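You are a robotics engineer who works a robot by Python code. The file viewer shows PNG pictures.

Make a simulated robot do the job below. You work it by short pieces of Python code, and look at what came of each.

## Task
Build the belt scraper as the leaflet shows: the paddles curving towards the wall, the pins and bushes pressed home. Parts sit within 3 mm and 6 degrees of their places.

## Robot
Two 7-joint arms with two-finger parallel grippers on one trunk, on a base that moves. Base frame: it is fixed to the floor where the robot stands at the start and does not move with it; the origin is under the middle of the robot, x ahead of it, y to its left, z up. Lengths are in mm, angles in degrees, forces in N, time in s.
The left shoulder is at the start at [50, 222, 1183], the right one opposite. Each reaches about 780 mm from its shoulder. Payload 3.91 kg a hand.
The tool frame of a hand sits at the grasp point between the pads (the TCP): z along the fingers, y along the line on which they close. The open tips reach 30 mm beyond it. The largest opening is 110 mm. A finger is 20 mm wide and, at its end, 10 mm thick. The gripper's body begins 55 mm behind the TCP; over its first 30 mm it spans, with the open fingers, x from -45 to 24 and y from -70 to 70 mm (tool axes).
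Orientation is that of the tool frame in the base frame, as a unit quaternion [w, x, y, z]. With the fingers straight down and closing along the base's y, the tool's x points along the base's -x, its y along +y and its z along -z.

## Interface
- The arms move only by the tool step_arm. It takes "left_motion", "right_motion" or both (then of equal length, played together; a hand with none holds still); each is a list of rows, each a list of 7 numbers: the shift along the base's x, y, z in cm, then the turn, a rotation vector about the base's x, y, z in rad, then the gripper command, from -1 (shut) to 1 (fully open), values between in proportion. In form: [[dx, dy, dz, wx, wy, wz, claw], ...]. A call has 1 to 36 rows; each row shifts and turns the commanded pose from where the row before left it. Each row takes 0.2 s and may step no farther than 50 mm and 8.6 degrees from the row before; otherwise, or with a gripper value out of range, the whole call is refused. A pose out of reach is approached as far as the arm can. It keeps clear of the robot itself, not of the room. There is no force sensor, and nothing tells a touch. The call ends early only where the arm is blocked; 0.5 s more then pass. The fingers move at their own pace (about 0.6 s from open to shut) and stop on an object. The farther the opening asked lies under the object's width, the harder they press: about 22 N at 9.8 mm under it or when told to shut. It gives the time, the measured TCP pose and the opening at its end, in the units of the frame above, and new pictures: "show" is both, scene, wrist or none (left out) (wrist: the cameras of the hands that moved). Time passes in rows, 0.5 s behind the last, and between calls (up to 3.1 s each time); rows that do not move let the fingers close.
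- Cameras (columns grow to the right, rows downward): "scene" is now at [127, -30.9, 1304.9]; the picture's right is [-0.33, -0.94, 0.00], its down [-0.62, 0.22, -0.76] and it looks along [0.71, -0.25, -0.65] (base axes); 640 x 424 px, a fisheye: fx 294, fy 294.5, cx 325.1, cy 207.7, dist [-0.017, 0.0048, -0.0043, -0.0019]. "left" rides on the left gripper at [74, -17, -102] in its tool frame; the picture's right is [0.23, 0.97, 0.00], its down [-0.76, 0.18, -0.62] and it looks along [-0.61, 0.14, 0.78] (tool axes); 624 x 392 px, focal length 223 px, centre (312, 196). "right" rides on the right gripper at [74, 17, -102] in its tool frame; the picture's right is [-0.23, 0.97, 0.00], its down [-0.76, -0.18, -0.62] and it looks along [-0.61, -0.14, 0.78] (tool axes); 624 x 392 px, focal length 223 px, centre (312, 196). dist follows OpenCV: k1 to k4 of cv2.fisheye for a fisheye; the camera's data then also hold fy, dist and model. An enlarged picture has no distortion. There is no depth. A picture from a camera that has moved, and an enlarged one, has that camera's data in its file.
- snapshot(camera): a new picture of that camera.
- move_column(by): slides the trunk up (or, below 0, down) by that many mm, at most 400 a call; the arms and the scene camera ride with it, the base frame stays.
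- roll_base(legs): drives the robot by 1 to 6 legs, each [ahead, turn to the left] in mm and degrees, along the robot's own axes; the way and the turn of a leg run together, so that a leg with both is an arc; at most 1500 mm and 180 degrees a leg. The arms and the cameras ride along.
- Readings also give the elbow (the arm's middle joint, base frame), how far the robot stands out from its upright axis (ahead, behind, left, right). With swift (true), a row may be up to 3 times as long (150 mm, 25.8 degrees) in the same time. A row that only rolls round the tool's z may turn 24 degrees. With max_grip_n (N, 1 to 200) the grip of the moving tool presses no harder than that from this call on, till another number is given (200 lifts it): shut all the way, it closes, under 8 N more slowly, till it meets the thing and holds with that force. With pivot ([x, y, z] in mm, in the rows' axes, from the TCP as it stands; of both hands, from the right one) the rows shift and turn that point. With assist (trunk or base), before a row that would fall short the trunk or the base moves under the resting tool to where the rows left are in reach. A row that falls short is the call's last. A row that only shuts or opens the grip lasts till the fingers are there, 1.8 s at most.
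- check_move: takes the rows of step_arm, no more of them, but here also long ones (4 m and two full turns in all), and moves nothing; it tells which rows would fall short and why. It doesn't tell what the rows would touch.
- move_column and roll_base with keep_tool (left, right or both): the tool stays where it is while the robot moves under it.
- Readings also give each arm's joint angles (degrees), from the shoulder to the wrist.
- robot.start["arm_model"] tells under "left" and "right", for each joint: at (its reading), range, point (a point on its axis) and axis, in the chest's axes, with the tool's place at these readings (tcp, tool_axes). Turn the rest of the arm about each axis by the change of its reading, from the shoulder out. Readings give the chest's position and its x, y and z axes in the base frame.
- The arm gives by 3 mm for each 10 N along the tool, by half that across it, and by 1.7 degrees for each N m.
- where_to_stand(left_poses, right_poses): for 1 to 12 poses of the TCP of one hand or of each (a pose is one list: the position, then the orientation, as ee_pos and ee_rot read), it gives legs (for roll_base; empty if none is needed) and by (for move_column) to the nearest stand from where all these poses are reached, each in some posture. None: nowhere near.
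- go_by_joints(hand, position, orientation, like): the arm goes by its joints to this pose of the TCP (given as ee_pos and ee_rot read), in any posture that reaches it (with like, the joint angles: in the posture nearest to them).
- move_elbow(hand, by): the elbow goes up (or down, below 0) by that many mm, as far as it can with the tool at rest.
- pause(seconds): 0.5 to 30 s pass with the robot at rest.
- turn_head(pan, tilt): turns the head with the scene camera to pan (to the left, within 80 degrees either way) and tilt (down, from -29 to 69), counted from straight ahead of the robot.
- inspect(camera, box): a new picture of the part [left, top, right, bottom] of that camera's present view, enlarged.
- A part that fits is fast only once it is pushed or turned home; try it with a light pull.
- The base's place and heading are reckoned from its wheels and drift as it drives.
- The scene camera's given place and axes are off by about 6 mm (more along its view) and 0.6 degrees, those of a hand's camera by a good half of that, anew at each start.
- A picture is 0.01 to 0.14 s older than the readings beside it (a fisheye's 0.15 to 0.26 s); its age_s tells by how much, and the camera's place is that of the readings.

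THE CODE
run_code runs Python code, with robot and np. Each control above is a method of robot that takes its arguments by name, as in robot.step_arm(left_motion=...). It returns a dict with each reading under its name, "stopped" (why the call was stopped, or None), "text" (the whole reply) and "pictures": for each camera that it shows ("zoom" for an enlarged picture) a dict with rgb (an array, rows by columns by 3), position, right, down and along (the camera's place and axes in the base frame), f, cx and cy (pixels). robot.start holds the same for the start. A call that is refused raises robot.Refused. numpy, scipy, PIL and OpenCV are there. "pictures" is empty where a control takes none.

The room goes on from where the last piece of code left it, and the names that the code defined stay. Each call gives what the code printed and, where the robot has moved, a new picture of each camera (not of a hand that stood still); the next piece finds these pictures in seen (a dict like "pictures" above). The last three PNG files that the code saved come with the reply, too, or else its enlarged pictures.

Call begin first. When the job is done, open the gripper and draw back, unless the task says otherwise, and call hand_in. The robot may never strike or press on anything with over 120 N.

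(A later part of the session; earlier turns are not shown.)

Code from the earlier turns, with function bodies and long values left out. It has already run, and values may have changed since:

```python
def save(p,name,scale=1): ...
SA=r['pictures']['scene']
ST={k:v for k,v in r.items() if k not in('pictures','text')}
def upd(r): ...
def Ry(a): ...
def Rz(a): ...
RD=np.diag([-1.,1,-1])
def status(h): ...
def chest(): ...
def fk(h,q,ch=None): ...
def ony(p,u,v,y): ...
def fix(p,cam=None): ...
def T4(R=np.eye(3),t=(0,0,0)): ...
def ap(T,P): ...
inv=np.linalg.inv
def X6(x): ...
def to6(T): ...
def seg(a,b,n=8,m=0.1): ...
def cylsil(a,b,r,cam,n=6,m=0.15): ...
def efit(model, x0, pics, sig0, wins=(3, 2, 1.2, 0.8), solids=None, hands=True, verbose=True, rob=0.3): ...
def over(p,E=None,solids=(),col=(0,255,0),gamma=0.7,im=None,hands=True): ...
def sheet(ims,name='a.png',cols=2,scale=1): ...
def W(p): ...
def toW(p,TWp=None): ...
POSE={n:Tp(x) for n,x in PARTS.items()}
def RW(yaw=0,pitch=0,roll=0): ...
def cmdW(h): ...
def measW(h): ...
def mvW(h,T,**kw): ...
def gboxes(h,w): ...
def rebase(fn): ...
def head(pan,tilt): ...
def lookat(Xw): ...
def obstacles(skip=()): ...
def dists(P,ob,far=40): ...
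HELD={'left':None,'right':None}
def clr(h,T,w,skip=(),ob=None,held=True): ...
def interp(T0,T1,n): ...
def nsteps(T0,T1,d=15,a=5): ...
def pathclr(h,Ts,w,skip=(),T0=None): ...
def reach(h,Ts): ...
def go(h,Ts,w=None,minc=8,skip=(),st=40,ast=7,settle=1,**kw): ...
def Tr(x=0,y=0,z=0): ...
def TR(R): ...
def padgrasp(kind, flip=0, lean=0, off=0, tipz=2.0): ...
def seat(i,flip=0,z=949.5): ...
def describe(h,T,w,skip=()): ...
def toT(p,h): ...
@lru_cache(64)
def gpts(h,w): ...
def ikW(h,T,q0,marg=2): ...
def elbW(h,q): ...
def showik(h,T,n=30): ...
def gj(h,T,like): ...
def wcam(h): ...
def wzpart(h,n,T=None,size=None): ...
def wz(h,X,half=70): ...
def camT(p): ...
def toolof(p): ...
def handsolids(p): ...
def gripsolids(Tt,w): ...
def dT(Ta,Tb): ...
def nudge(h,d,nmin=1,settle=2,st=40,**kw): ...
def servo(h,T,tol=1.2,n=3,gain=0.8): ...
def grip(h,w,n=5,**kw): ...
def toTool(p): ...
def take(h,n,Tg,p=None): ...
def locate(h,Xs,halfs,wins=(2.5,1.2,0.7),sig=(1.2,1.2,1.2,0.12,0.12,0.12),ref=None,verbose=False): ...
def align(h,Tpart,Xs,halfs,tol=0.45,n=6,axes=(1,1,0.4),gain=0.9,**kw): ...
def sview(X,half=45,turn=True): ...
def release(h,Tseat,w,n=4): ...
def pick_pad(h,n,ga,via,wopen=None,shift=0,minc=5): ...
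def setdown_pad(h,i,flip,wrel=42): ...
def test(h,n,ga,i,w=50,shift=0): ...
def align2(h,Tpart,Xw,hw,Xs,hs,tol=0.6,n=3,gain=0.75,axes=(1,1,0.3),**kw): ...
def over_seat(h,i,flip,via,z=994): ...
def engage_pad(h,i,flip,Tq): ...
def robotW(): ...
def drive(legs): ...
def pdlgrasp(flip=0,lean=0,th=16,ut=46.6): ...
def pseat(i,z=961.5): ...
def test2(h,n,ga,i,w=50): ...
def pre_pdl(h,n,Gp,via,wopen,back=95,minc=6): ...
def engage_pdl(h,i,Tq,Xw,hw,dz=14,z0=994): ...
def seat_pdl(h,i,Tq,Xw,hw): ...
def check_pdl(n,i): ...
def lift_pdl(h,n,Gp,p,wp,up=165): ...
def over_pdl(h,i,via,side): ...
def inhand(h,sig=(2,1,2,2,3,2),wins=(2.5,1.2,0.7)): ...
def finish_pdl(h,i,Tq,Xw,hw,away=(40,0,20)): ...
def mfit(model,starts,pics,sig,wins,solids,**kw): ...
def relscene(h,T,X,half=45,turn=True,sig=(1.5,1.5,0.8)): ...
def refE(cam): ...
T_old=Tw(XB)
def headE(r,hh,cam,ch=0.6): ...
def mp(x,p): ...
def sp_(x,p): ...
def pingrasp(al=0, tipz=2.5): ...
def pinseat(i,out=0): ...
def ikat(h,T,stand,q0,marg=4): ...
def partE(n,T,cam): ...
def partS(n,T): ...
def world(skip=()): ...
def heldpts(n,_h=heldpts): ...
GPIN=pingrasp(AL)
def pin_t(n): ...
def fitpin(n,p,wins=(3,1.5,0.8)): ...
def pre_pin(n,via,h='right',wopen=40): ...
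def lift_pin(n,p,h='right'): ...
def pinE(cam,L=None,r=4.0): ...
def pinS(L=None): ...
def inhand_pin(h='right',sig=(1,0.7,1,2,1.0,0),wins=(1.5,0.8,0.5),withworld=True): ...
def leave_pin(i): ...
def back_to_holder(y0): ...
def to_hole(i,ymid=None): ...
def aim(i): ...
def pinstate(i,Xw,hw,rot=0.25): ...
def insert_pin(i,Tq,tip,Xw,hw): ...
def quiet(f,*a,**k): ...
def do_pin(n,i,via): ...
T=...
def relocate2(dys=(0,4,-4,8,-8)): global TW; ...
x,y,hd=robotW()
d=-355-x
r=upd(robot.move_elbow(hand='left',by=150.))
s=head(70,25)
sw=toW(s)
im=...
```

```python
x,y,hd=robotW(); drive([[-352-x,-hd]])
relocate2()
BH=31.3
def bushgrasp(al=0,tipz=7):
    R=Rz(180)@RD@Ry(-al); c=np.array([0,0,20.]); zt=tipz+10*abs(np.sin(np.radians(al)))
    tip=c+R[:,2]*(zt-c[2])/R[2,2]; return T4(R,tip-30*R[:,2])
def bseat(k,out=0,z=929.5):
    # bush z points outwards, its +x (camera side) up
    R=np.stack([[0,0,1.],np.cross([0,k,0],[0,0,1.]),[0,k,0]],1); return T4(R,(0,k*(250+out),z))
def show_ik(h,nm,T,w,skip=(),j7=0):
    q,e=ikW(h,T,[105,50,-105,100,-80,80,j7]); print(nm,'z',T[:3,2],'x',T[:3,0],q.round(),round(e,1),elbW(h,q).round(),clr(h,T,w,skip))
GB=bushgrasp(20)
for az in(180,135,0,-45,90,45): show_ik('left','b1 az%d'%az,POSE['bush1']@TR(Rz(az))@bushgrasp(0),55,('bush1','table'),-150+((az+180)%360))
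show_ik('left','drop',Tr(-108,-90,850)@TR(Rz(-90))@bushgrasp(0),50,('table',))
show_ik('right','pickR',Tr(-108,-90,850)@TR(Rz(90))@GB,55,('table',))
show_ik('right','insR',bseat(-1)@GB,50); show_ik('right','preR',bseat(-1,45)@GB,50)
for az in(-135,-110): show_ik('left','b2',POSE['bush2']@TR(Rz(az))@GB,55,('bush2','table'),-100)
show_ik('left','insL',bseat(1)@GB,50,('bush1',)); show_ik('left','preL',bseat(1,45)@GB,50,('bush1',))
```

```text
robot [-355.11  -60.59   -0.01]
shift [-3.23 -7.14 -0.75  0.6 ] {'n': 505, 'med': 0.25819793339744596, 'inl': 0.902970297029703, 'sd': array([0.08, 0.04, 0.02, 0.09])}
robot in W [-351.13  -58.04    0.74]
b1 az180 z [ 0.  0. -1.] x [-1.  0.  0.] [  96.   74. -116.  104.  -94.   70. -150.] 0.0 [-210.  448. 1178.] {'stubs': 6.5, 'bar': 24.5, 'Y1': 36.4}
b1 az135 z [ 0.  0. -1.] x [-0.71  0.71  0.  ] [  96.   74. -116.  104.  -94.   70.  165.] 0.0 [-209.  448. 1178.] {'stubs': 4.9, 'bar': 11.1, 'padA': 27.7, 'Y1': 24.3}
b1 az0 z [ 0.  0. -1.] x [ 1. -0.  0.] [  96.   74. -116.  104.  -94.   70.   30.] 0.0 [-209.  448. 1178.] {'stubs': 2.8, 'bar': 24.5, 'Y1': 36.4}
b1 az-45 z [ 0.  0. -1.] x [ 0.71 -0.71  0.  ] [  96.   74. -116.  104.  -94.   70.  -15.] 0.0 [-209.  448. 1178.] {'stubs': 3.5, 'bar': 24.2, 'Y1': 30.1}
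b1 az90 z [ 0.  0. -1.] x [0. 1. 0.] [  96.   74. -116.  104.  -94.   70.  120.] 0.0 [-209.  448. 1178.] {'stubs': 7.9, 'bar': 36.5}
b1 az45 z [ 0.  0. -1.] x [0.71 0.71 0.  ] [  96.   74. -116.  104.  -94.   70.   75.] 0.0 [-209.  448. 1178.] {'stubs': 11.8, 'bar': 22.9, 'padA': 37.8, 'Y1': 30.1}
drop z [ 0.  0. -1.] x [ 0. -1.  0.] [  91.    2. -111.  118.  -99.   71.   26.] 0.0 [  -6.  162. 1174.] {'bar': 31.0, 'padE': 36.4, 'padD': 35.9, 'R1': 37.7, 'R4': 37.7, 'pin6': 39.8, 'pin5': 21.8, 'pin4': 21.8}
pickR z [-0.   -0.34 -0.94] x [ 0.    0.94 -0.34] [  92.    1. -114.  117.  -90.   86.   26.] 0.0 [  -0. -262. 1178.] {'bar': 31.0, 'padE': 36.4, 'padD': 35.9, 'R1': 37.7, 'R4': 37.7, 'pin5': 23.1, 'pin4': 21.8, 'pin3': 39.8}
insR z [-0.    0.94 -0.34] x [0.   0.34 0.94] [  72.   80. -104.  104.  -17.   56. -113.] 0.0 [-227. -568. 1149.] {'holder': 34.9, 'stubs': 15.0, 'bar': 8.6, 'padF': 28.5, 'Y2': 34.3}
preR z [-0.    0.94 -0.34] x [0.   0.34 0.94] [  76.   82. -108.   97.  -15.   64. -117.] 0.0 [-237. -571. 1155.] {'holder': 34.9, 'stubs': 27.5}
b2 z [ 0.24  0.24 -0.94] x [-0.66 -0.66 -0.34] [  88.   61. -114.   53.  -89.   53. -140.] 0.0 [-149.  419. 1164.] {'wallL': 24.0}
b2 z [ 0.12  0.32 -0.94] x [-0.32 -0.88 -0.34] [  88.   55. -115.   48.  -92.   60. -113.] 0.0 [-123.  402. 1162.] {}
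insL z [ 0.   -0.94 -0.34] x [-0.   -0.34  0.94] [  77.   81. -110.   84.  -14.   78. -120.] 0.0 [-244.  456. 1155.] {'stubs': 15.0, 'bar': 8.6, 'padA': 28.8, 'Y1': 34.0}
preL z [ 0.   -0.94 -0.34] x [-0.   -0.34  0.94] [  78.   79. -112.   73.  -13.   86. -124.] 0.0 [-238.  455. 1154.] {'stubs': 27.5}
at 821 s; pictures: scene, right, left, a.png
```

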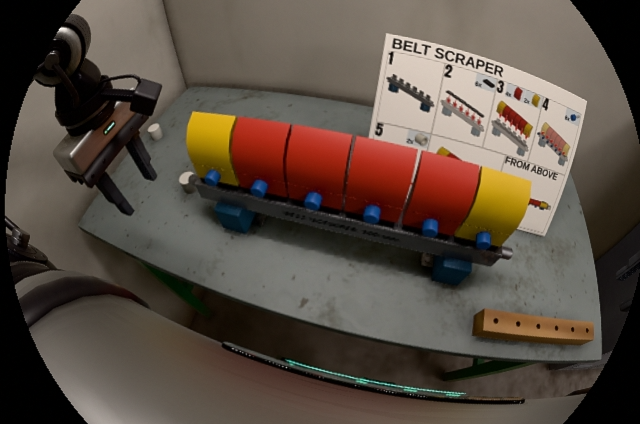

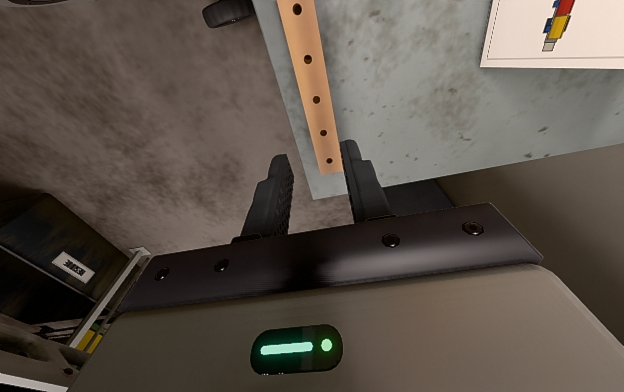

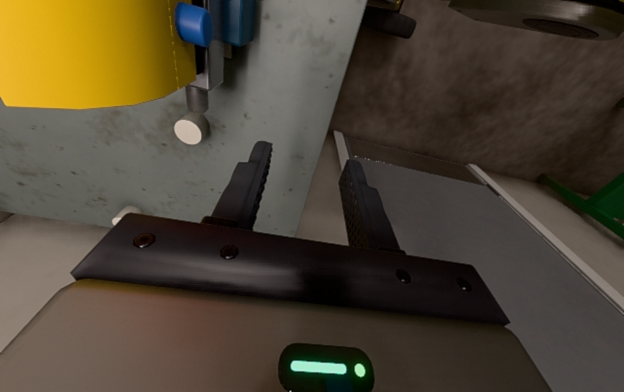

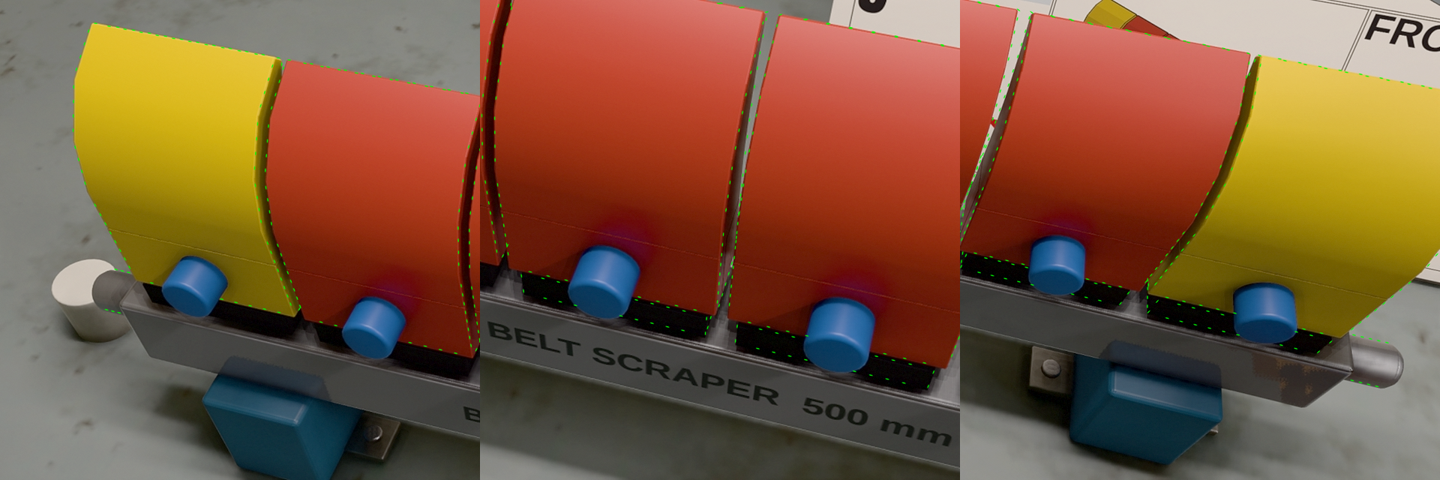

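```python
def fitbush(n,p,wins=(3,1.5,0.8)):
    T=POSE[n]; ws=world((n,))
    x,info=efit(lambda x,p:partE(n,Tr(*x),p['position']),T[:3,3],[p],(3,3,0),wins,solids=lambda x,p:ws+partS(n,Tr(*x))); POSE[n]=Tr(*x)
    return over(p,partE(n,POSE[n],p['position']),ws+partS(n,POSE[n]),gamma=0.8)
def pre_bush(h,n,az,Gb,via,wopen=56,up=70):
    tg=lambda: POSE[n]@TR(Rz(az))@Gb
    go(h,via+[Tr(z=up)@tg()],w=wopen,minc=6); p=wzpart(h,n); i0=fitbush(n,p); print('elbow',W(ST[h+'_elbow']))
    go(h,Tr(z=12)@tg(),skip=(n,),st=15,settle=2,minc=5)
    p=wzpart(h,n); fitbush(n,p,(2,1,0.8)); nudge(h,dT(tg(),toolof(p)),st=4)
    for k in range(4):
        p=wzpart(h,n); i1=fitbush(n,p,(2,1,0.8)); e=dT(tg(),toolof(p)); print('at grasp',-e)
        if np.abs(e[:3]).max()<1.1 or k==3: break
        nudge(h,e*0.5)
    print('elbow',W(ST[h+'_elbow'])); return p,[i0,i1]
def inhand_bush(h,Gb,sig=(1,0.7,1,1,1.0,0),wins=(1.5,0.8,0.5)):
    n,T0=HELD[h]; p=wz(h,ap(measW(h)@T0,[0,0,15]),66); q=toTool(p); Ti=inv(toolof(p)); gs=gripsolids(np.eye(4),q['w'])+[ap(Ti,v) for v in world()]
    f=lambda x: T0@Tr(z=18)@X6(x)@Tr(z=-18)
    x,info=efit(lambda x,p:partE(n,f(x),p['position']),np.zeros(6),[q],sig,wins,solids=lambda x,p:gs+partS(n,f(x)),hands=False)
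    HELD[h]=(n,f(x)); print('bush vs plan',to6(Gb@f(x))); return over(q,partE(n,f(x),q['position']),gs+partS(n,f(x)),gamma=0.8)
def lift_bush(h,n,az,Gb,p,up=70):
    grip(h,41,2); print('grip',grip(h,0,4)); POSE[n]=POSE[n]@TR(Rz(az)); take(h,n,Gb,p)
    mvW(h,Tr(z=12)@cmdW(h),st=6); go(h,Tr(z=up-12)@cmdW(h),st=20,minc=5); print(ST[h+'_grip_width']); return inhand_bush(h,Gb)
G0=bushgrasp(0); s=lookat([30,330,900])
p,ims=pre_bush('left','bush1',45,G0,[T4(RW(150),(-90,400,1050)),T4(RW(225),(20,380,1010))]); sheet(ims)
```

```text
fit [ 32.54 331.85 850.  ] n 41 med 0.26 inl 0.98 sd [0.15 0.15 0.  ]
elbow [-178.14  379.75 1339.3 ]
fit [ 32.07 331.66 850.  ] n 41 med 0.18 inl 0.90 sd [0.14 0.16 0.  ]
fit [ 32.14 331.21 850.  ] n 41 med 0.25 inl 0.88 sd [0.15 0.18 0.  ]
at grasp [ 0.72 -1.   -0.7  -0.   -0.06 -0.07]
elbow [-138.14  374.9  1306.6 ]
at 830 s; pictures: scene, left, a.png
```

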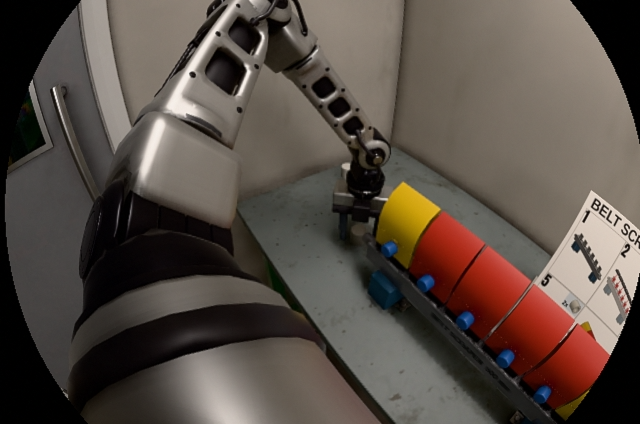

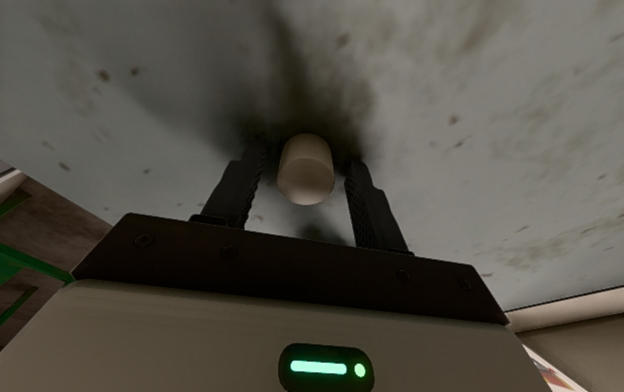

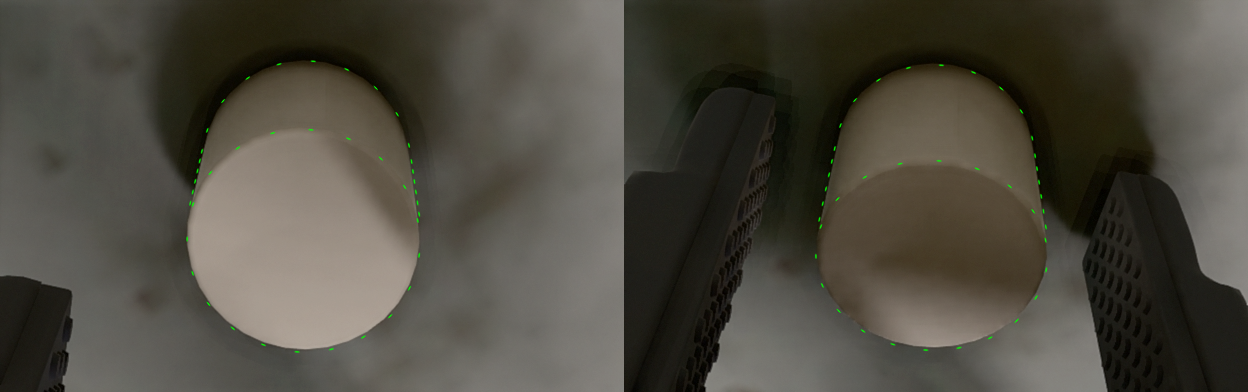

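```python
BUSH=np.array([17.05,31.3])
i0=lift_bush('left','bush1',45,G0,p,up=60)
G=inv(HELD['left'][1]); Td=Tr(-108,-70,850)@TR(Rz(-90))
via=[Tr(-20,375,915)@TR(Rz(30))@G,Tr(-112,340,915)@TR(Rz(-40))@G,Tr(-120,220,900)@TR(Rz(-90))@G,Tr(-6,0,40)@Td@G]
print(reach('left',via),pathclr('left',via,34))
go('left',via[:3],st=30); print(W(ST['left_elbow'])); go('left',via[3],st=30); print(W(ST['left_elbow'])); status('left')
s=lookat([-100,0,950]); sheet([i0])
```

```text
grip 32.9
32.9
fit [-0.01  0.08 -0.02  0.16 -0.89  0.  ] n 32 med 0.05 inl 1.00 sd [0.33 0.17 0.53 0.63 0.55 0.  ]
bush vs plan [ 0.44  0.13  0.68  0.16 -0.89  0.  ]
left hand would fall short: row 18, 19, 20, 21, 22, 23, 24, 25, 26, 27 (row 18: joint 4 at its end (1 is at the shoulder); short by 8.0 mm and 3.0 degrees; another posture of the arm reaches the last pose; with assist the robot looks for a place from which the rows are in reach) {'stubs': 39.4, 'Y1': 13.3, 'R3': 38.2, 'pin1': 31.2, 'pin2': 30.7, 'pin3': 28.9, 'pin4': 27.7, 'pin5': 31.3}
Traceback (most recent call last):
  File "code113", line 7, in <module>
    go('left',via[:3],st=30); print(W(ST['left_elbow'])); go('left',via[3],st=30); print(W(ST['left_elbow'])); status('left')
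    ~~^^^^^^^^^^^^^^^^^^^^^^
  File "code43", line 69, in go
    if m: raise RuntimeError(m)
          ^^^^^^^^^^^^^^^^^^^^^
RuntimeError: left hand would fall short: row 18, 19, 20, 21 (row 18: joint 4 at its end (1 is at the shoulder); short by 8.0 mm and 3.0 degrees; the last pose is in reach with the trunk moved by -200.0 mm; with assist the robot looks for a place from which the rows are in reach)
at 834 s; pictures: scene, left, 1349_zoom.png
```

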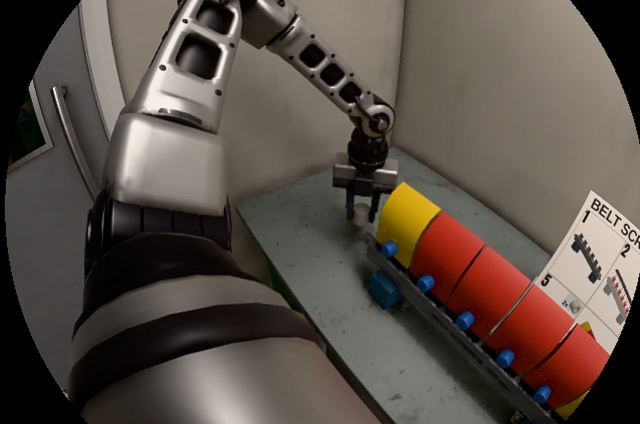

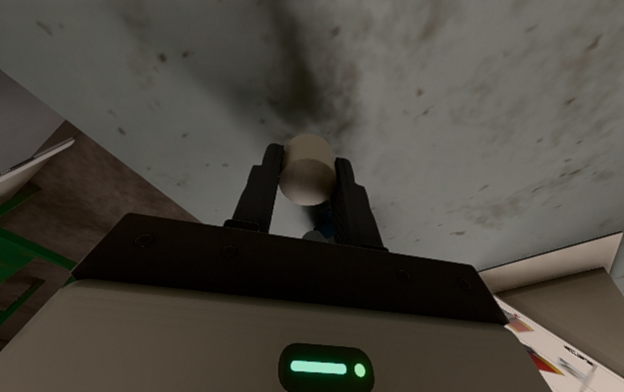

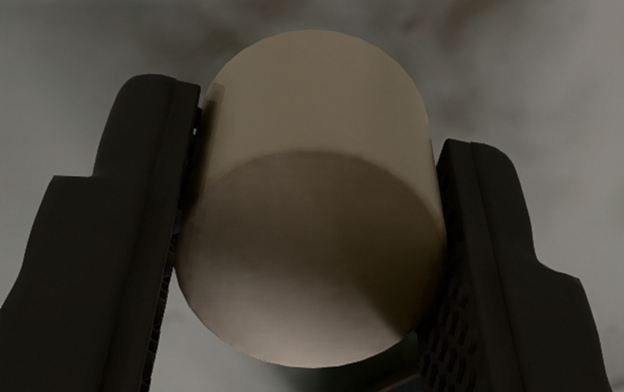

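```python
via=[Tr(-20,375,910)@TR(Rz(30))@G,Tr(-105,340,880)@TR(Rz(-50))@G,Tr(-106,260,866)@TR(Rz(-90))@G,Tr(0,0,16)@Td@G]
print(reach('left',via),pathclr('left',via,34))
go('left',via[:3],st=30); print(W(ST['left_elbow']))
for y in(130,20): go('left',Tr(-106,y,866)@TR(Rz(-90))@G,st=25); print(W(ST['left_elbow']))
go('left',via[3],st=25); print(W(ST['left_elbow'])); status('left')
s=lookat([-100,0,950])
```

```text
left hand would fall short: row 23, 27, 28, 29, 30 (row 23: joint 4 at its end (1 is at the shoulder); short by 24.0 mm and 0.0 degrees; another posture of the arm reaches the last pose; with assist the robot looks for a place from which the rows are in reach) {'stubs': 39.2, 'Y1': 9.9, 'table': 16.0, 'pin1': 13.4, 'bar': 25.3, 'padA': 33.9, 'pin2': 20.3, 'footL': 35.8, 'R3': 35.9, 'padB': 34.4, 'pin3': 20.7, 'padC': 35.1, 'R2': 36.4, 'pin4': 21.2, 'padD': 35.3, 'R1': 36.9, 'pin5': 24.9, 'R4': 37.3, 'padE': 36.3}
[-224.06  427.45 1288.7 ]
Traceback (most recent call last):
  File "code114", line 5, in <module>
    for y in(130,20): go('left',Tr(-106,y,866)@TR(Rz(-90))@G,st=25); print(W(ST['left_elbow']))
                      ~~^^^^^^^^^^^^^^^^^^^^^^^^^^^^^^^^^^^^^^^^^^^
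  File "code43", line 69, in go
    if m: raise RuntimeError(m)
          ^^^^^^^^^^^^^^^^^^^^^
RuntimeError: left hand would fall short: row 2, 3 (row 2: joint 4 at its end (1 is at the shoulder); short by 11.0 mm and 0.0 degrees; another posture of the arm reaches the last pose; with assist the robot looks for a place from which the rows are in reach)
at 839 s; pictures: scene, left
```

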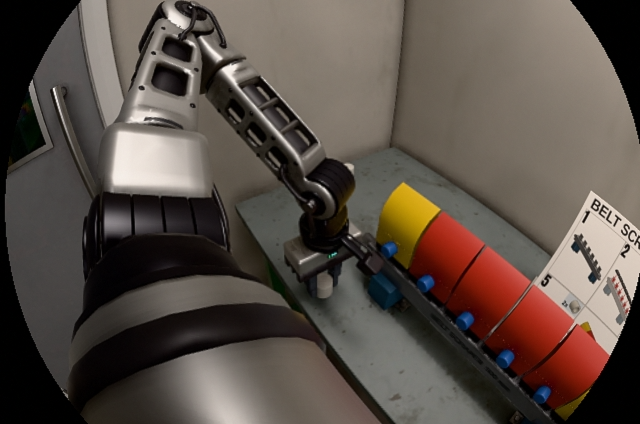

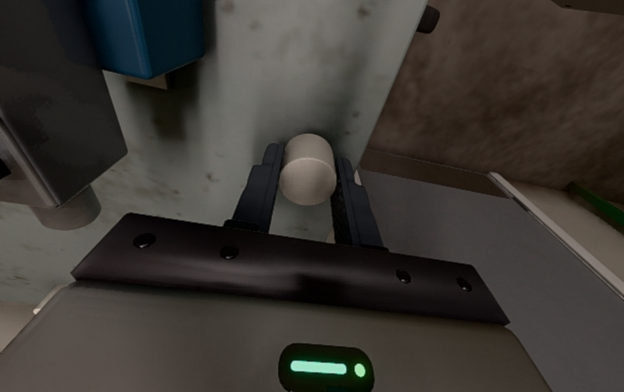

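```python
print(ST['trunk travel left (down, up)'])
r=rebase(lambda: robot.move_column(by=50)); print(chest()[0],measW('left')[:3,3])
via=[Tr(-104,260,866)@TR(Rz(-90))@G,Tr(0,0,16)@Td@G]
print(reach('left',via),pathclr('left',via,34))
go('left',via[0],st=20)
for y in(130,20): go('left',Tr(-105,y,866)@TR(Rz(-90))@G,st=25); print(W(ST['left_elbow']))
go('left',via[1],st=25); print(W(ST['left_elbow'])); status('left')
s=lookat([-100,0,950])
```

```text
[-419.0, 64.0]
[ 323.3 -310.6 1225.7] [-106.85  257.36  954.5 ]
None {'Y1': 33.4, 'pin1': 17.9, 'padA': 31.9, 'table': 16.0, 'bar': 27.8, 'footL': 34.0, 'pin2': 18.9, 'R3': 34.4, 'padB': 32.9, 'pin3': 19.8, 'padC': 34.1, 'R2': 35.3, 'pin4': 20.9, 'padD': 34.8, 'R1': 36.4, 'pin5': 24.9, 'R4': 37.2, 'padE': 36.3}
Traceback (most recent call last):
  File "code115", line 7, in <module>
    for y in(130,20): go('left',Tr(-105,y,866)@TR(Rz(-90))@G,st=25); print(W(ST['left_elbow']))
                      ~~^^^^^^^^^^^^^^^^^^^^^^^^^^^^^^^^^^^^^^^^^^^
  File "code43", line 69, in go
    if m: raise RuntimeError(m)
          ^^^^^^^^^^^^^^^^^^^^^
RuntimeError: left hand would fall short: row 4 (row 4: joint 1, 2 at its end (1 is at the shoulder); short by 11.0 mm and 0.0 degrees; another posture of the arm reaches the last pose; with assist the robot looks for a place from which the rows are in reach)
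at 841 s; pictures: scene, right
```

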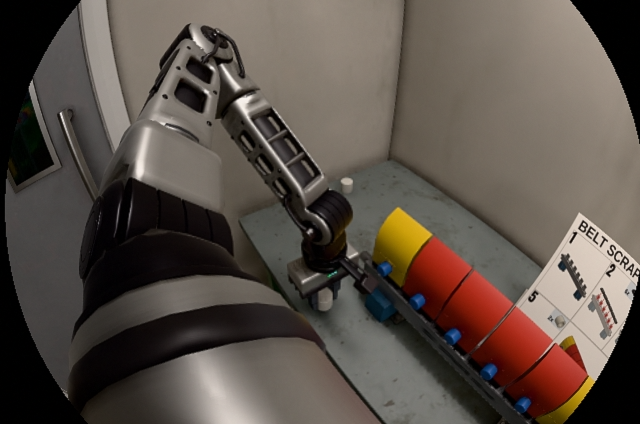

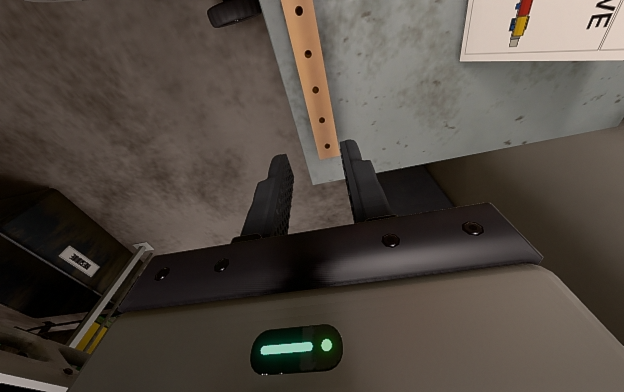

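```python
status('left'); print(W(ST['left_elbow']),measW('left')[:3,3],cmdW('left')[:3,3])
for y in (200,130,60,0,-70): print(y,reach('left',[Tr(-105,y,866)@TR(Rz(-90))@G]))
q=np.array(ST['left_joint angles'])
for y in (220,180,140,100,60,20,-20,-70):
    q,e=ikW('left',Tr(-105,y,866)@TR(Rz(-90))@G,q); print(y,q.round(),round(e,1),elbW('left',q).round())
```

```text
left pos [586.   -5.6 902.4] z [ 0.    0.01 -1.  ] y [-1.    0.05  0.  ] w 32.9 elb [497.7, 174.7, 1298.8] J [-47.0, 115.0, 3.1, 135.8, -115.0, 46.9, -23.2] t 841.3
[-202.14  435.39 1298.8 ] [-104.67  259.88  902.4 ] [-104.03  259.87  902.33]
200 None
130 left hand would fall short: row 4 (row 4: joint 1, 2 at its end (1 is at the shoulder); short by 11.0 mm and 0.0 degrees; another posture of the arm reaches the last pose; with assist the robot looks for a place from which the rows are in reach)
60 left hand would fall short: row 4, 5, 6 (row 4: joint 1, 2 at its end (1 is at the shoulder); short by 15.0 mm and 0.0 degrees; another posture of the arm reaches the last pose; with assist the robot looks for a place from which the rows are in reach)
0 left hand would fall short: row 4, 5, 6, 7 (row 4: joint 1, 2 at its end (1 is at the shoulder); short by 31.0 mm and 0.0 degrees; another posture of the arm reaches the last pose; with assist the robot looks for a place from which the rows are in reach)
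-70 left hand would fall short: row 4, 5, 6, 7, 8, 9 (row 4: joint 1, 2 at its end (1 is at the shoulder); short by 29.0 mm and 0.0 degrees; another posture of the arm reaches the last pose; with assist the robot looks for a place from which the rows are in reach)
220 [ -60.  120.   17.  138. -118.   50.  -12.] 0.0 [-165.  421. 1287.]
180 [ -64.  134.   21.  139. -119.   46.    4.] 0.1 [-107.  375. 1302.]
140 [ -64.  145.   24.  140. -118.   42.   14.] 6.0 [ -75.  332. 1318.]
100 [ -64.  145.   29.  140. -114.   42.   13.] 19.6 [ -75.  330. 1319.]
60 [ -64.  145.   33.  141. -110.   41.   12.] 34.9 [ -74.  329. 1320.]
20 [ -64.  145.   37.  141. -107.   40.   12.] 53.2 [ -74.  328. 1321.]
-20 [ -64.  145.   41.  141. -104.   38.   11.] 73.5 [ -74.  328. 1322.]
-70 [ -64.  145.   44.  142. -110.   36.   20.] 97.6 [ -74.  327. 1323.]
at 841 s; pictures: scene
```

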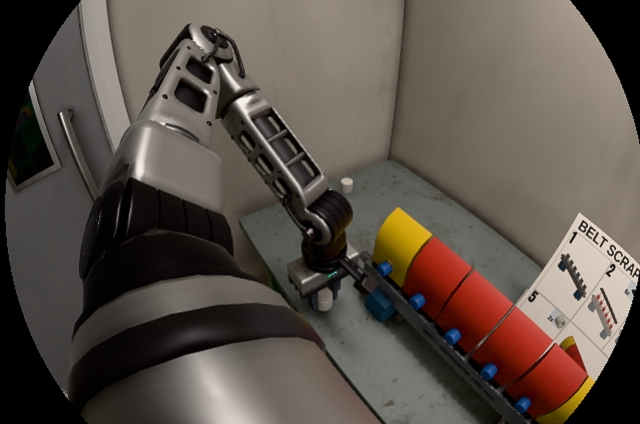

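```python
Tf=T4(RW(90),(-90,340,1100)); go('left',[Tr(-104,300,940)@TR(Rz(-90))@G,Tf]); status('left'); q0=np.array(ST['left_joint angles'])
best=None
for j1 in (80,100,120,140):
    for j3 in (-80,-100,-120,-140):
        q,e=ikW('left',Tf,[j1,180-q0[1],j3,q0[3],q0[4],q0[5],q0[6]])
        if e<0.5:
            dev=max(np.linalg.norm(W(fk('left',q0+(q-q0)*t)[0])-Tf[:3,3]) for t in np.linspace(0,1,21))
            print(q.round(),elbW('left',q).round(),round(dev))
            if best is None or dev<best[0]: best=(dev,q)
```

```text
left pos [ 603.2   73.8 1100.2] z [-0.   -0.01 -1.  ] y [-1.    0.05 -0.  ] w 32.9 elb [353.2, 134.3, 1419.1] J [16.1, 132.9, -27.8, 130.0, -58.9, 61.0, -75.9] t 843.3
[ 93. 101. -78. 130. -81. 102. -61.] [-345.  460. 1229.] 30
[108. 101. -91. 130. -82. 105. -60.] [-341.  460. 1215.] 37
[ 124.  101. -106.  130.  -83.  108.  -60.] [-337.  460. 1200.] 44
[ 139.  102. -119.  130.  -84.  111.  -60.] [-331.  459. 1185.] 51
[105. 101. -89. 130. -82. 104. -60.] [-342.  460. 1218.] 35
[ 120.  101. -102.  130.  -83.  107.  -60.] [-338.  460. 1204.] 42
[ 137.  102. -117.  130.  -84.  111.  -60.] [-332.  459. 1187.] 50
[ 146.  103. -125.  130.  -85.  113.  -59.] [-328.  458. 1176.] 55
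[ 118.  101. -100.  130.  -83.  107.  -60.] [-339.  460. 1206.] 41
[ 133.  102. -113.  130.  -84.  110.  -60.] [-334.  459. 1192.] 48
[ 146.  103. -125.  130.  -85.  113.  -59.] [-328.  458. 1176.] 55
[ 146.  103. -125.  130.  -85.  113.  -59.] [-328.  458. 1176.] 55
[ 130.  102. -111.  130.  -84.  109.  -60.] [-335.  460. 1194.] 46
[ 145.  103. -124.  130.  -85.  113.  -59.] [-328.  458. 1177.] 54
[ 146.  103. -125.  130.  -85.  113.  -59.] [-328.  458. 1176.] 55
[ 146.  103. -124.  130.  -85.  113.  -59.] [-328.  458. 1176.] 54
at 843 s; pictures: scene, left
```

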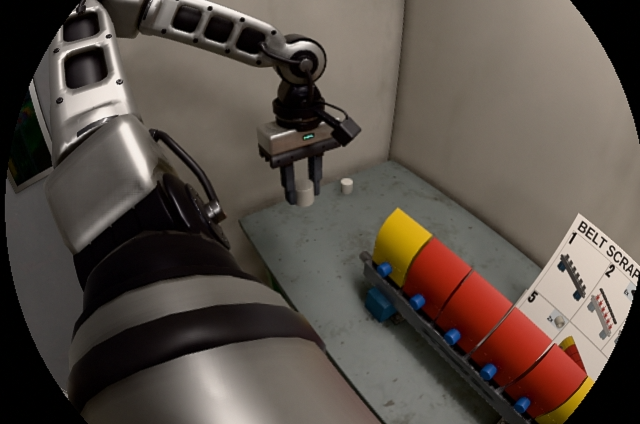

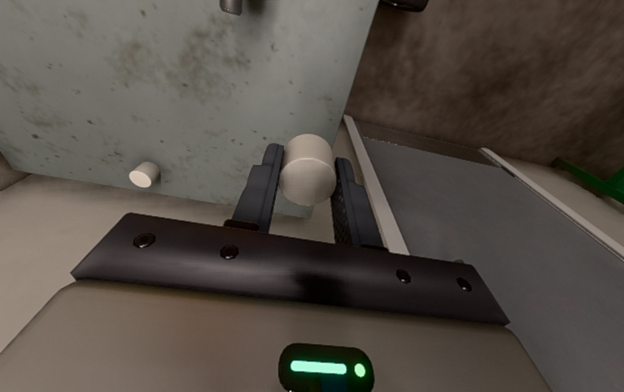

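```python
q,e=ikW('left',Tf,[105,101,-89,130,-82,104,-60]); r=gj('left',Tf,q); status('left'); print(W(ST['left_elbow']))
go('left',[Tr(-80,330,950)@TR(Rz(-90))@G,Tr(-104,270,866)@TR(Rz(-90))@G],st=30); status('left'); print(W(ST['left_elbow']))
for y in (130,20,-70): print(y,reach('left',[Tr(-105,y,866)@TR(Rz(-90))@G]))
```

```text
left pos [ 606.1   73.9 1101.1] z [-0. -0. -1.] y [-1.    0.05 -0.  ] w 32.9 elb [358.4, 207.4, 1229.1] J [91.0, 100.6, -75.2, 129.5, -79.9, 102.1, -60.6] t 846.9
[-342.94  460.87 1229.1 ]
left pos [587.7   4.5 902.9] z [-0.    0.02 -1.  ] y [-1.    0.05  0.  ] w 32.9 elb [420.6, 204.7, 1207.5] J [65.4, 88.0, -98.3, 135.3, -115.8, 69.2, -38.1] t 849.0
[-280.68  461.38 1207.5 ]
130 None
20 None
-70 None
at 849 s; pictures: scene, left
```

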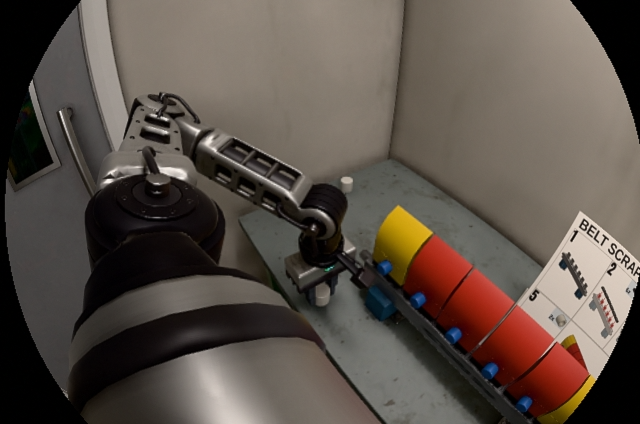

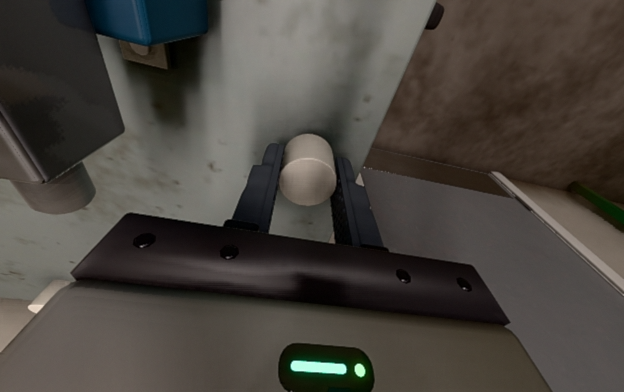

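```python
def armclr(h):
    pts=W(fk(h,ST[h+'_joint angles'])[2]); ob=obstacles()
    fa=np.linspace(pts[3],pts[5],20); d1=dists(fa,ob,150); d2=dists(pts[3:4],ob,150)
    return min([v-45 for v in d1.values()]+[v-70 for v in d2.values()]+[99])
for y in(200,140,80,20,-30,-70):
    go('left',Tr(-106,y,866)@TR(Rz(-90))@G,st=20); a=armclr('left'); print(y,W(ST['left_elbow']),a)
    if a<25: raise RuntimeError('forearm near')
inhand_bush('left',G0); T=measW('left')@HELD['left'][1]; print(to6(T))
nudge('left',[0,0,850.3-T[2,3]],st=3); T=measW('left')@HELD['left'][1]; print(T[:3,3])
release('left',Tr(T[0,3],T[1,3],850),48); nudge('left',[0,0,40],st=10); s=lookat([-100,0,950])
p=wzpart('left','bush1'); sheet([fitbush('bush1',p)])
```

```text
200 [-217.18  447.43 1182.8 ] 65.4
140 [-153.06  413.69 1155.7 ] 62.7
80 [-108.3   361.32 1128.9 ] 61.900000000000006
20 [ -64.94  299.17 1108.4 ] 31.400000000000006
-30 [ -50.08  247.87 1096.7 ] -4.700000000000003
Traceback (most recent call last):
  File "code119", line 8, in <module>
    if a<25: raise RuntimeError('forearm near')
             ^^^^^^^^^^^^^^^^^^^^^^^^^^^^^^^^^^
RuntimeError: forearm near
at 855 s; pictures: scene, left
```

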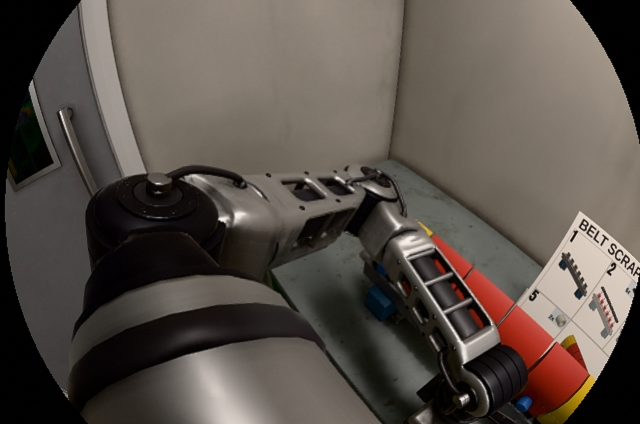

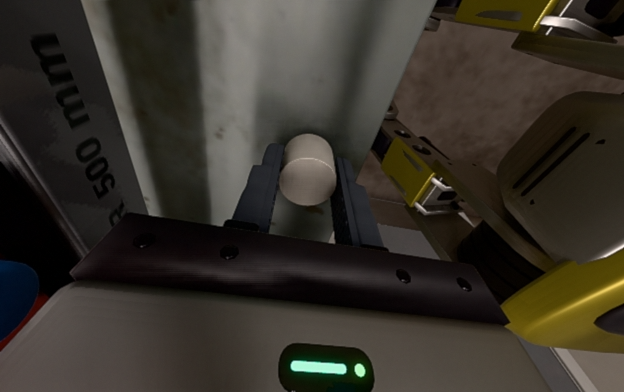

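```python
print(dT(measW('left'),cmdW('left'))); status('left')
r=upd(robot.move_elbow(hand='left',by=130.)); print(r['stopped'],W(ST['left_elbow']),armclr('left')); status('left'); print(dT(measW('left'),cmdW('left')))
p=sview([0,190,1010],70); sheet([over(p,np.vstack([partE(n,POSE[n],p['position']) for n in('Y1','R3')]),world())])
```

```text
[ 1.77  0.54 -1.53  0.24  0.03  0.2 ]
left pos [ 571.5 -294.7  900.8] z [-0.    0.02 -1.  ] y [-1.    0.05  0.  ] w 32.9 elb [639.9, -20.4, 1096.7] J [64.6, 19.7, -97.1, 123.8, -118.1, 91.7, 14.9] t 854.8
None [ -10.03  201.27 1230.4 ] 60.900000000000006
left pos [ 571.6 -294.3  900.6] z [-0.    0.02 -1.  ] y [-1.    0.05  0.  ] w 32.9 elb [677.5, -69.0, 1230.4] J [93.0, 9.7, -121.9, 123.7, -105.3, 63.4, 26.1] t 856.3
[ 1.85  0.94 -1.73  0.24  0.03  0.2 ]
at 857 s; pictures: scene, a.png
```

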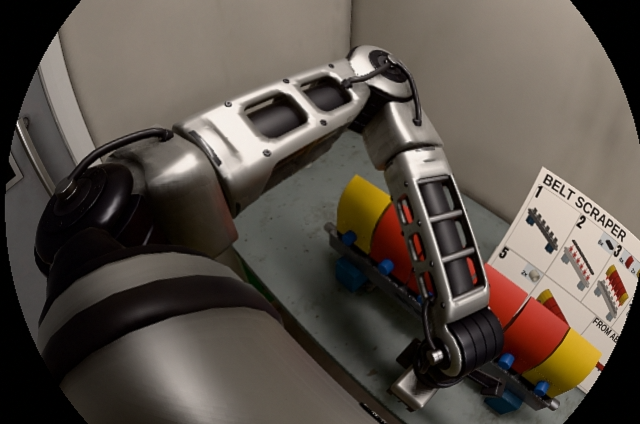

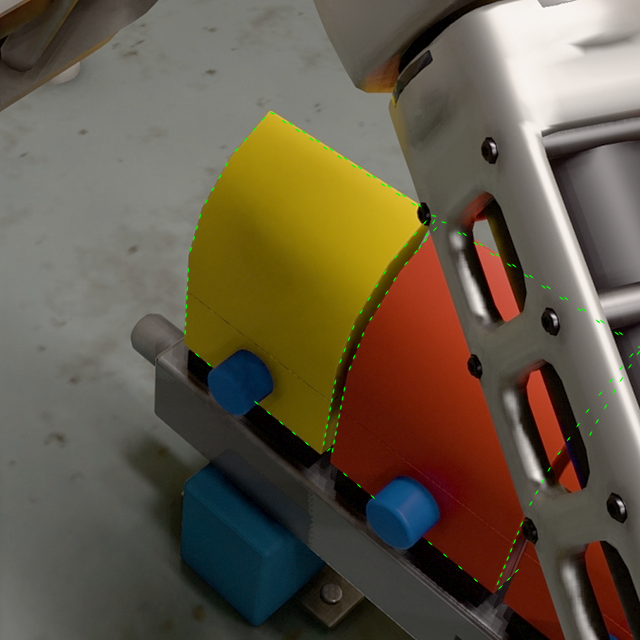

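```python
def armpred(h,Ts,T0=None):
    q=np.array(ST[h+'_joint angles']); T0=cmdW(h) if T0 is None else T0; ob=obstacles(); worst=99
    for T1 in Ts:
        for T in interp(T0,T1,nsteps(T0,T1,30,10)):
            q,e=ikW(h,T,q,marg=0.5); pts=W(fk(h,q)[2])
            d1=dists(np.linspace(pts[3],pts[5],12)[:-2],ob,150); d2=dists(pts[3:4],ob,150)
            worst=min([v-45 for v in d1.values()]+[v-70 for v in d2.values()]+[worst])
        T0=T1
    return round(worst),pts[3].round(),q.round()
T1=Tr(-106,-80,866)@TR(Rz(-90))@G; print(armpred('left',[T1]))
go('left',T1,st=15); print(W(ST['left_elbow']),armclr('left'))
inhand_bush('left',G0); T=measW('left')@HELD['left'][1]; print(to6(T),np.degrees(np.arccos(T[2,2])))
nudge('left',[0,0,850.3-T[2,3]],st=3); T=measW('left')@HELD['left'][1]; print(T[:3,3],armclr('left'))
release('left',Tr(T[0,3],T[1,3],850),48); nudge('left',[0,0,40],st=10); s=lookat([-100,0,950])
p=wzpart('left','bush1'); sheet([fitbush('bush1',p)])
back=[Tr(0,0,90)@cmdW('left'),T4(RW(90),(-105,-40,1130)),T4(RW(90),(30,150,1160)),T4(RW(80),(90,380,1090))]
print(reach('left',back),pathclr('left',back,48),armpred('left',back))
```

```text
(61, array([  -5.,  156., 1220.]), array([  91.,    1., -118.,  116., -102.,   65.,   27.]))
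[  -2.91  156.38 1218.2 ] 60.7
fit [-0.11  0.01 -0.04  0.12 -0.37  0.  ] n 32 med 0.05 inl 1.00 sd [0.33 0.17 0.52 0.57 0.55 0.  ]
bush vs plan [ 0.44  0.18  0.64  0.28 -1.26  0.  ]
[-105.82  -81.47  867.73   -0.03   -0.18  -89.8 ] 0.16100055484037887
[-104.87  -80.42  848.73] 51.8
fit [-104.35  -80.99  850.  ] n 42 med 0.07 inl 1.00 sd [0.11 0.14 0.  ]
None {'R1': 35.5, 'R4': 35.5, 'pin5': 20.7, 'pin4': 20.3, 'bush1': 26.7, 'Y1': 36.3} (92, array([-190.,  440., 1248.]), array([102.,  70., -96.,  87., -86.,  96., -84.]))
at 864 s; pictures: scene, left, a.png
```

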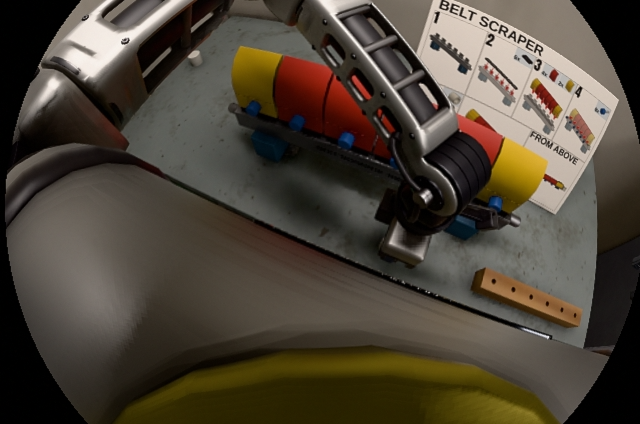

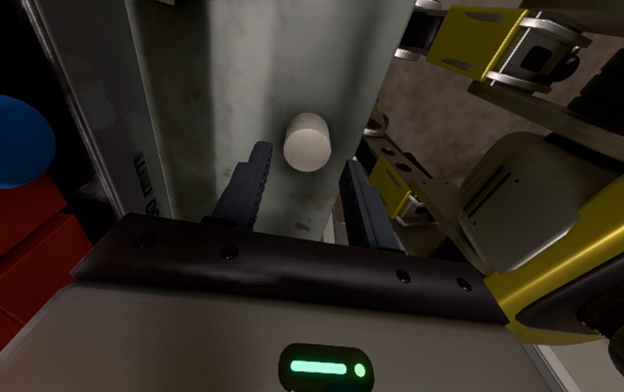

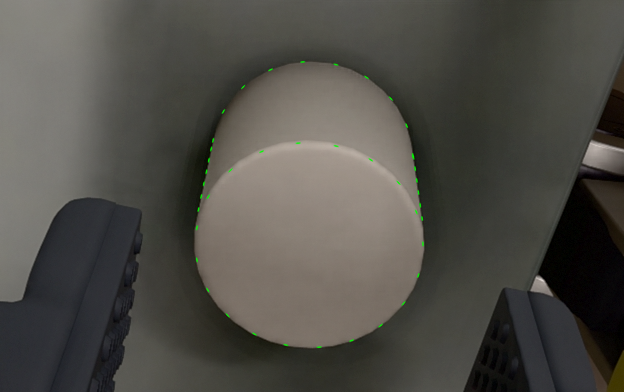

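```python
go0=go
def go(h,Ts,**kw):
    if not isinstance(Ts,list): Ts=[Ts]
    a=armpred(h,Ts)
    if a[0]<25: raise RuntimeError('arm would come near: %s'%(a,))
    return go0(h,Ts,**kw)
go('left',back); status('left')
s=lookat([100,450,900])
p,ims=pre_bush('left','bush2',-112,GB,[],up=60); status('left')
ims.append(lift_bush('left','bush2',-112,GB,p,up=60)); sheet(ims,cols=3,scale=0.8)
G=inv(HELD['left'][1]); via=[Tr(70,440,950)@TR(Rz(-90)@Ry(-30))@G,bseat(1,75)@Tr(x=10)@G,bseat(1,45)@G]
print([v[:3,2] for v in via]); print(reach('left',via),pathclr('left',via,34),armpred('left',via))
```

```text
left pos [ 785.   106.7 1092. ] z [-0.01 -0.   -1.  ] y [-0.98  0.22  0.01] w 48.0 elb [509.4, 177.3, 1247.6] J [104.0, 70.2, -96.5, 86.3, -85.4, 97.0, -84.6] t 868.6
fit [163.4 543.2 850. ] n 42 med 0.12 inl 1.00 sd [0.11 0.15 0.  ]
elbow [-130.48  406.94 1200.8 ]
fit [162.36 544.33 850.  ] n 42 med 0.07 inl 1.00 sd [0.11 0.19 0.  ]
fit [162.43 543.93 850.  ] n 42 med 0.11 inl 0.98 sd [0.12 0.2  0.  ]
at grasp [ 0.46  1.26 -0.13 -0.04  0.09  0.36]
fit [162.04 544.45 850.  ] n 42 med 0.17 inl 0.98 sd [0.12 0.21 0.  ]
at grasp [-0.13  0.04 -0.97 -0.06  0.2   0.27]
elbow [-118.1   392.06 1171.  ]
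left pos [863.5 259.2 887.4] z [ 0.14  0.31 -0.94] y [-0.91  0.42  0.  ] w 55.9 elb [579.4, 127.1, 1171.0] J [74.6, 52.6, -101.0, 40.2, -97.0, 57.4, -117.3] t 875.4
grip 32.8
32.8
fit [ 0.19  0.1   0.58  0.23 -0.42  0.  ] n 25 med 0.14 inl 1.00 sd [0.5  0.21 0.41 0.64 0.59 0.  ]
bush vs plan [ 0.22  0.17  1.57  0.23 -0.42  0.  ]
[array([-0.  , -0.17, -0.99]), array([-0.  , -0.94, -0.35]), array([-0.  , -0.94, -0.35])]
None {'wallL': 17.9, 'stubs': 16.3} (48, array([-223.,  448., 1175.]), array([  59.,   74.,  -98.,   66.,  -15.,   86., -128.]))
at 880 s; pictures: scene, left, a.png
```

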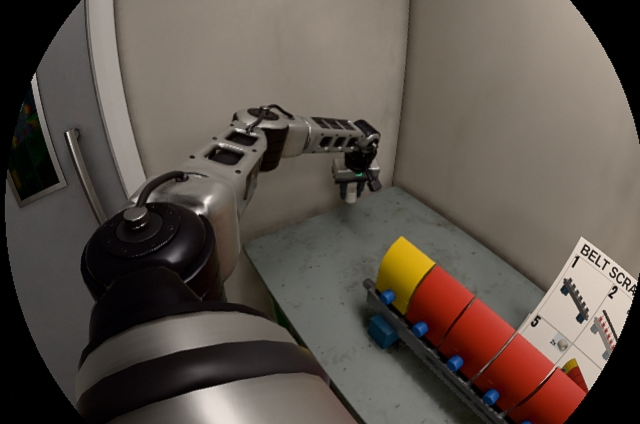

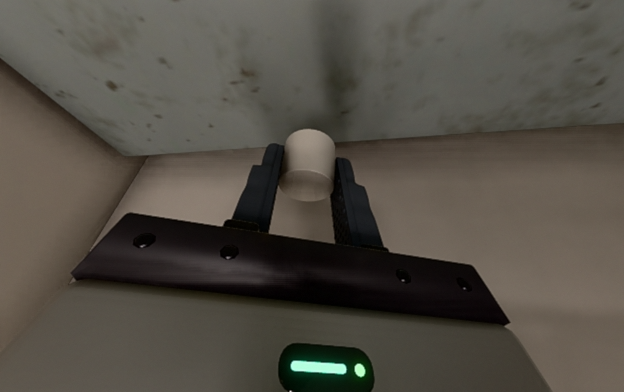

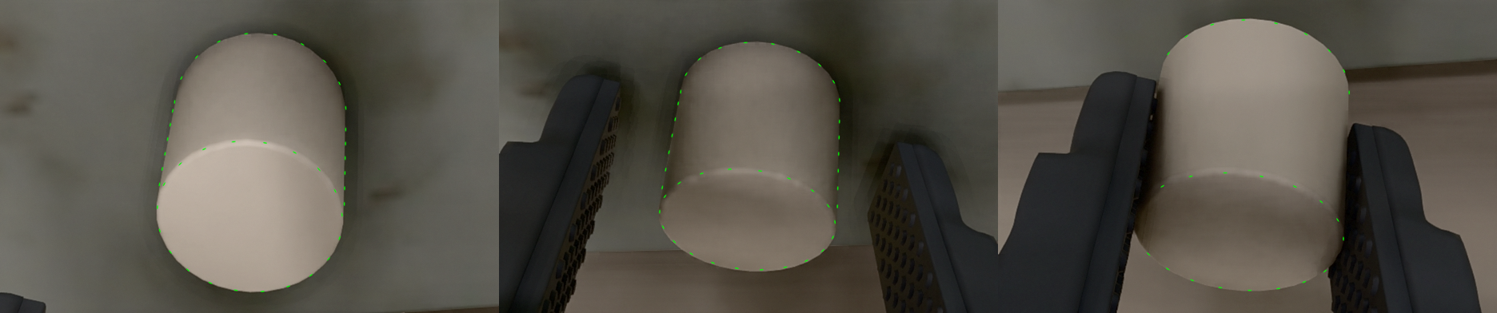

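```python
via=[Tr(80,430,950)@TR(Rz(-90)@Ry(-25))@G,Tr(35,0,10)@bseat(1,52)@G,bseat(1,46)@G]
print(reach('left',via),pathclr('left',via,34),armpred('left',via))
go('left',via,st=25,ast=5); go('left',bseat(1,40)@G,minc=5,st=5); status('left'); print(W(ST['left_elbow']),armclr('left'))
i0=inhand_bush('left',GB)
def stubE(k,cam,z=929.5,r=9.8,L=28):
    return np.vstack([cylsil((0,k*250,z),(0,k*(250+L-2),z),r+0.01,cam,10,0.1)])
T,info,ims,x=locate('left',[[0,255,950]],[130],verbose=True); print(dT(T@HELD['left'][1],bseat(1,40)))
Tq,im=relscene('left',T,[0,275,935],32); print(dT(Tq,bseat(1,40)))
sheet([im,np.vstack([i0,ims[0]])])
```

```text
None {'stubs': 17.3} (68, array([-224.,  448., 1173.]), array([  58.,   74.,  -95.,   66.,  -15.,   86., -128.]))
left pos [693.4  56.1 935.6] z [-0.05 -0.93 -0.35] y [-1.    0.06 -0.  ] w 32.8 elb [472.9, 189.0, 1171.8] J [57.7, 74.9, -94.8, 68.2, -15.8, 84.9, -127.4] t 885.1
[-227.64  448.39 1171.8 ] 67.9
fit [ 0.16  0.02 -0.01  0.15 -0.26  0.  ] n 27 med 0.08 inl 1.00 sd [0.48 0.19 0.4  0.56 0.54 0.  ]
bush vs plan [ 0.47  0.24  1.56  0.37 -0.68  0.  ]
fit [-0.63  0.63 -1.04  0.04  0.04  0.02] n 27 med 0.10 inl 1.00 sd [0.38 1.08 0.65 0.11 0.12 0.1 ]
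[-0.37 -0.79  0.29  0.03 -0.19  0.09]
scene: bench [-0.59  0.25 -0.15] 33 part-bench [ 0.22 -1.63 -0.32] 33 inl 1.00 0.97
[-0.15 -2.42 -0.03  0.03 -0.19  0.09]
at 886 s; pictures: scene, left, a.png
```

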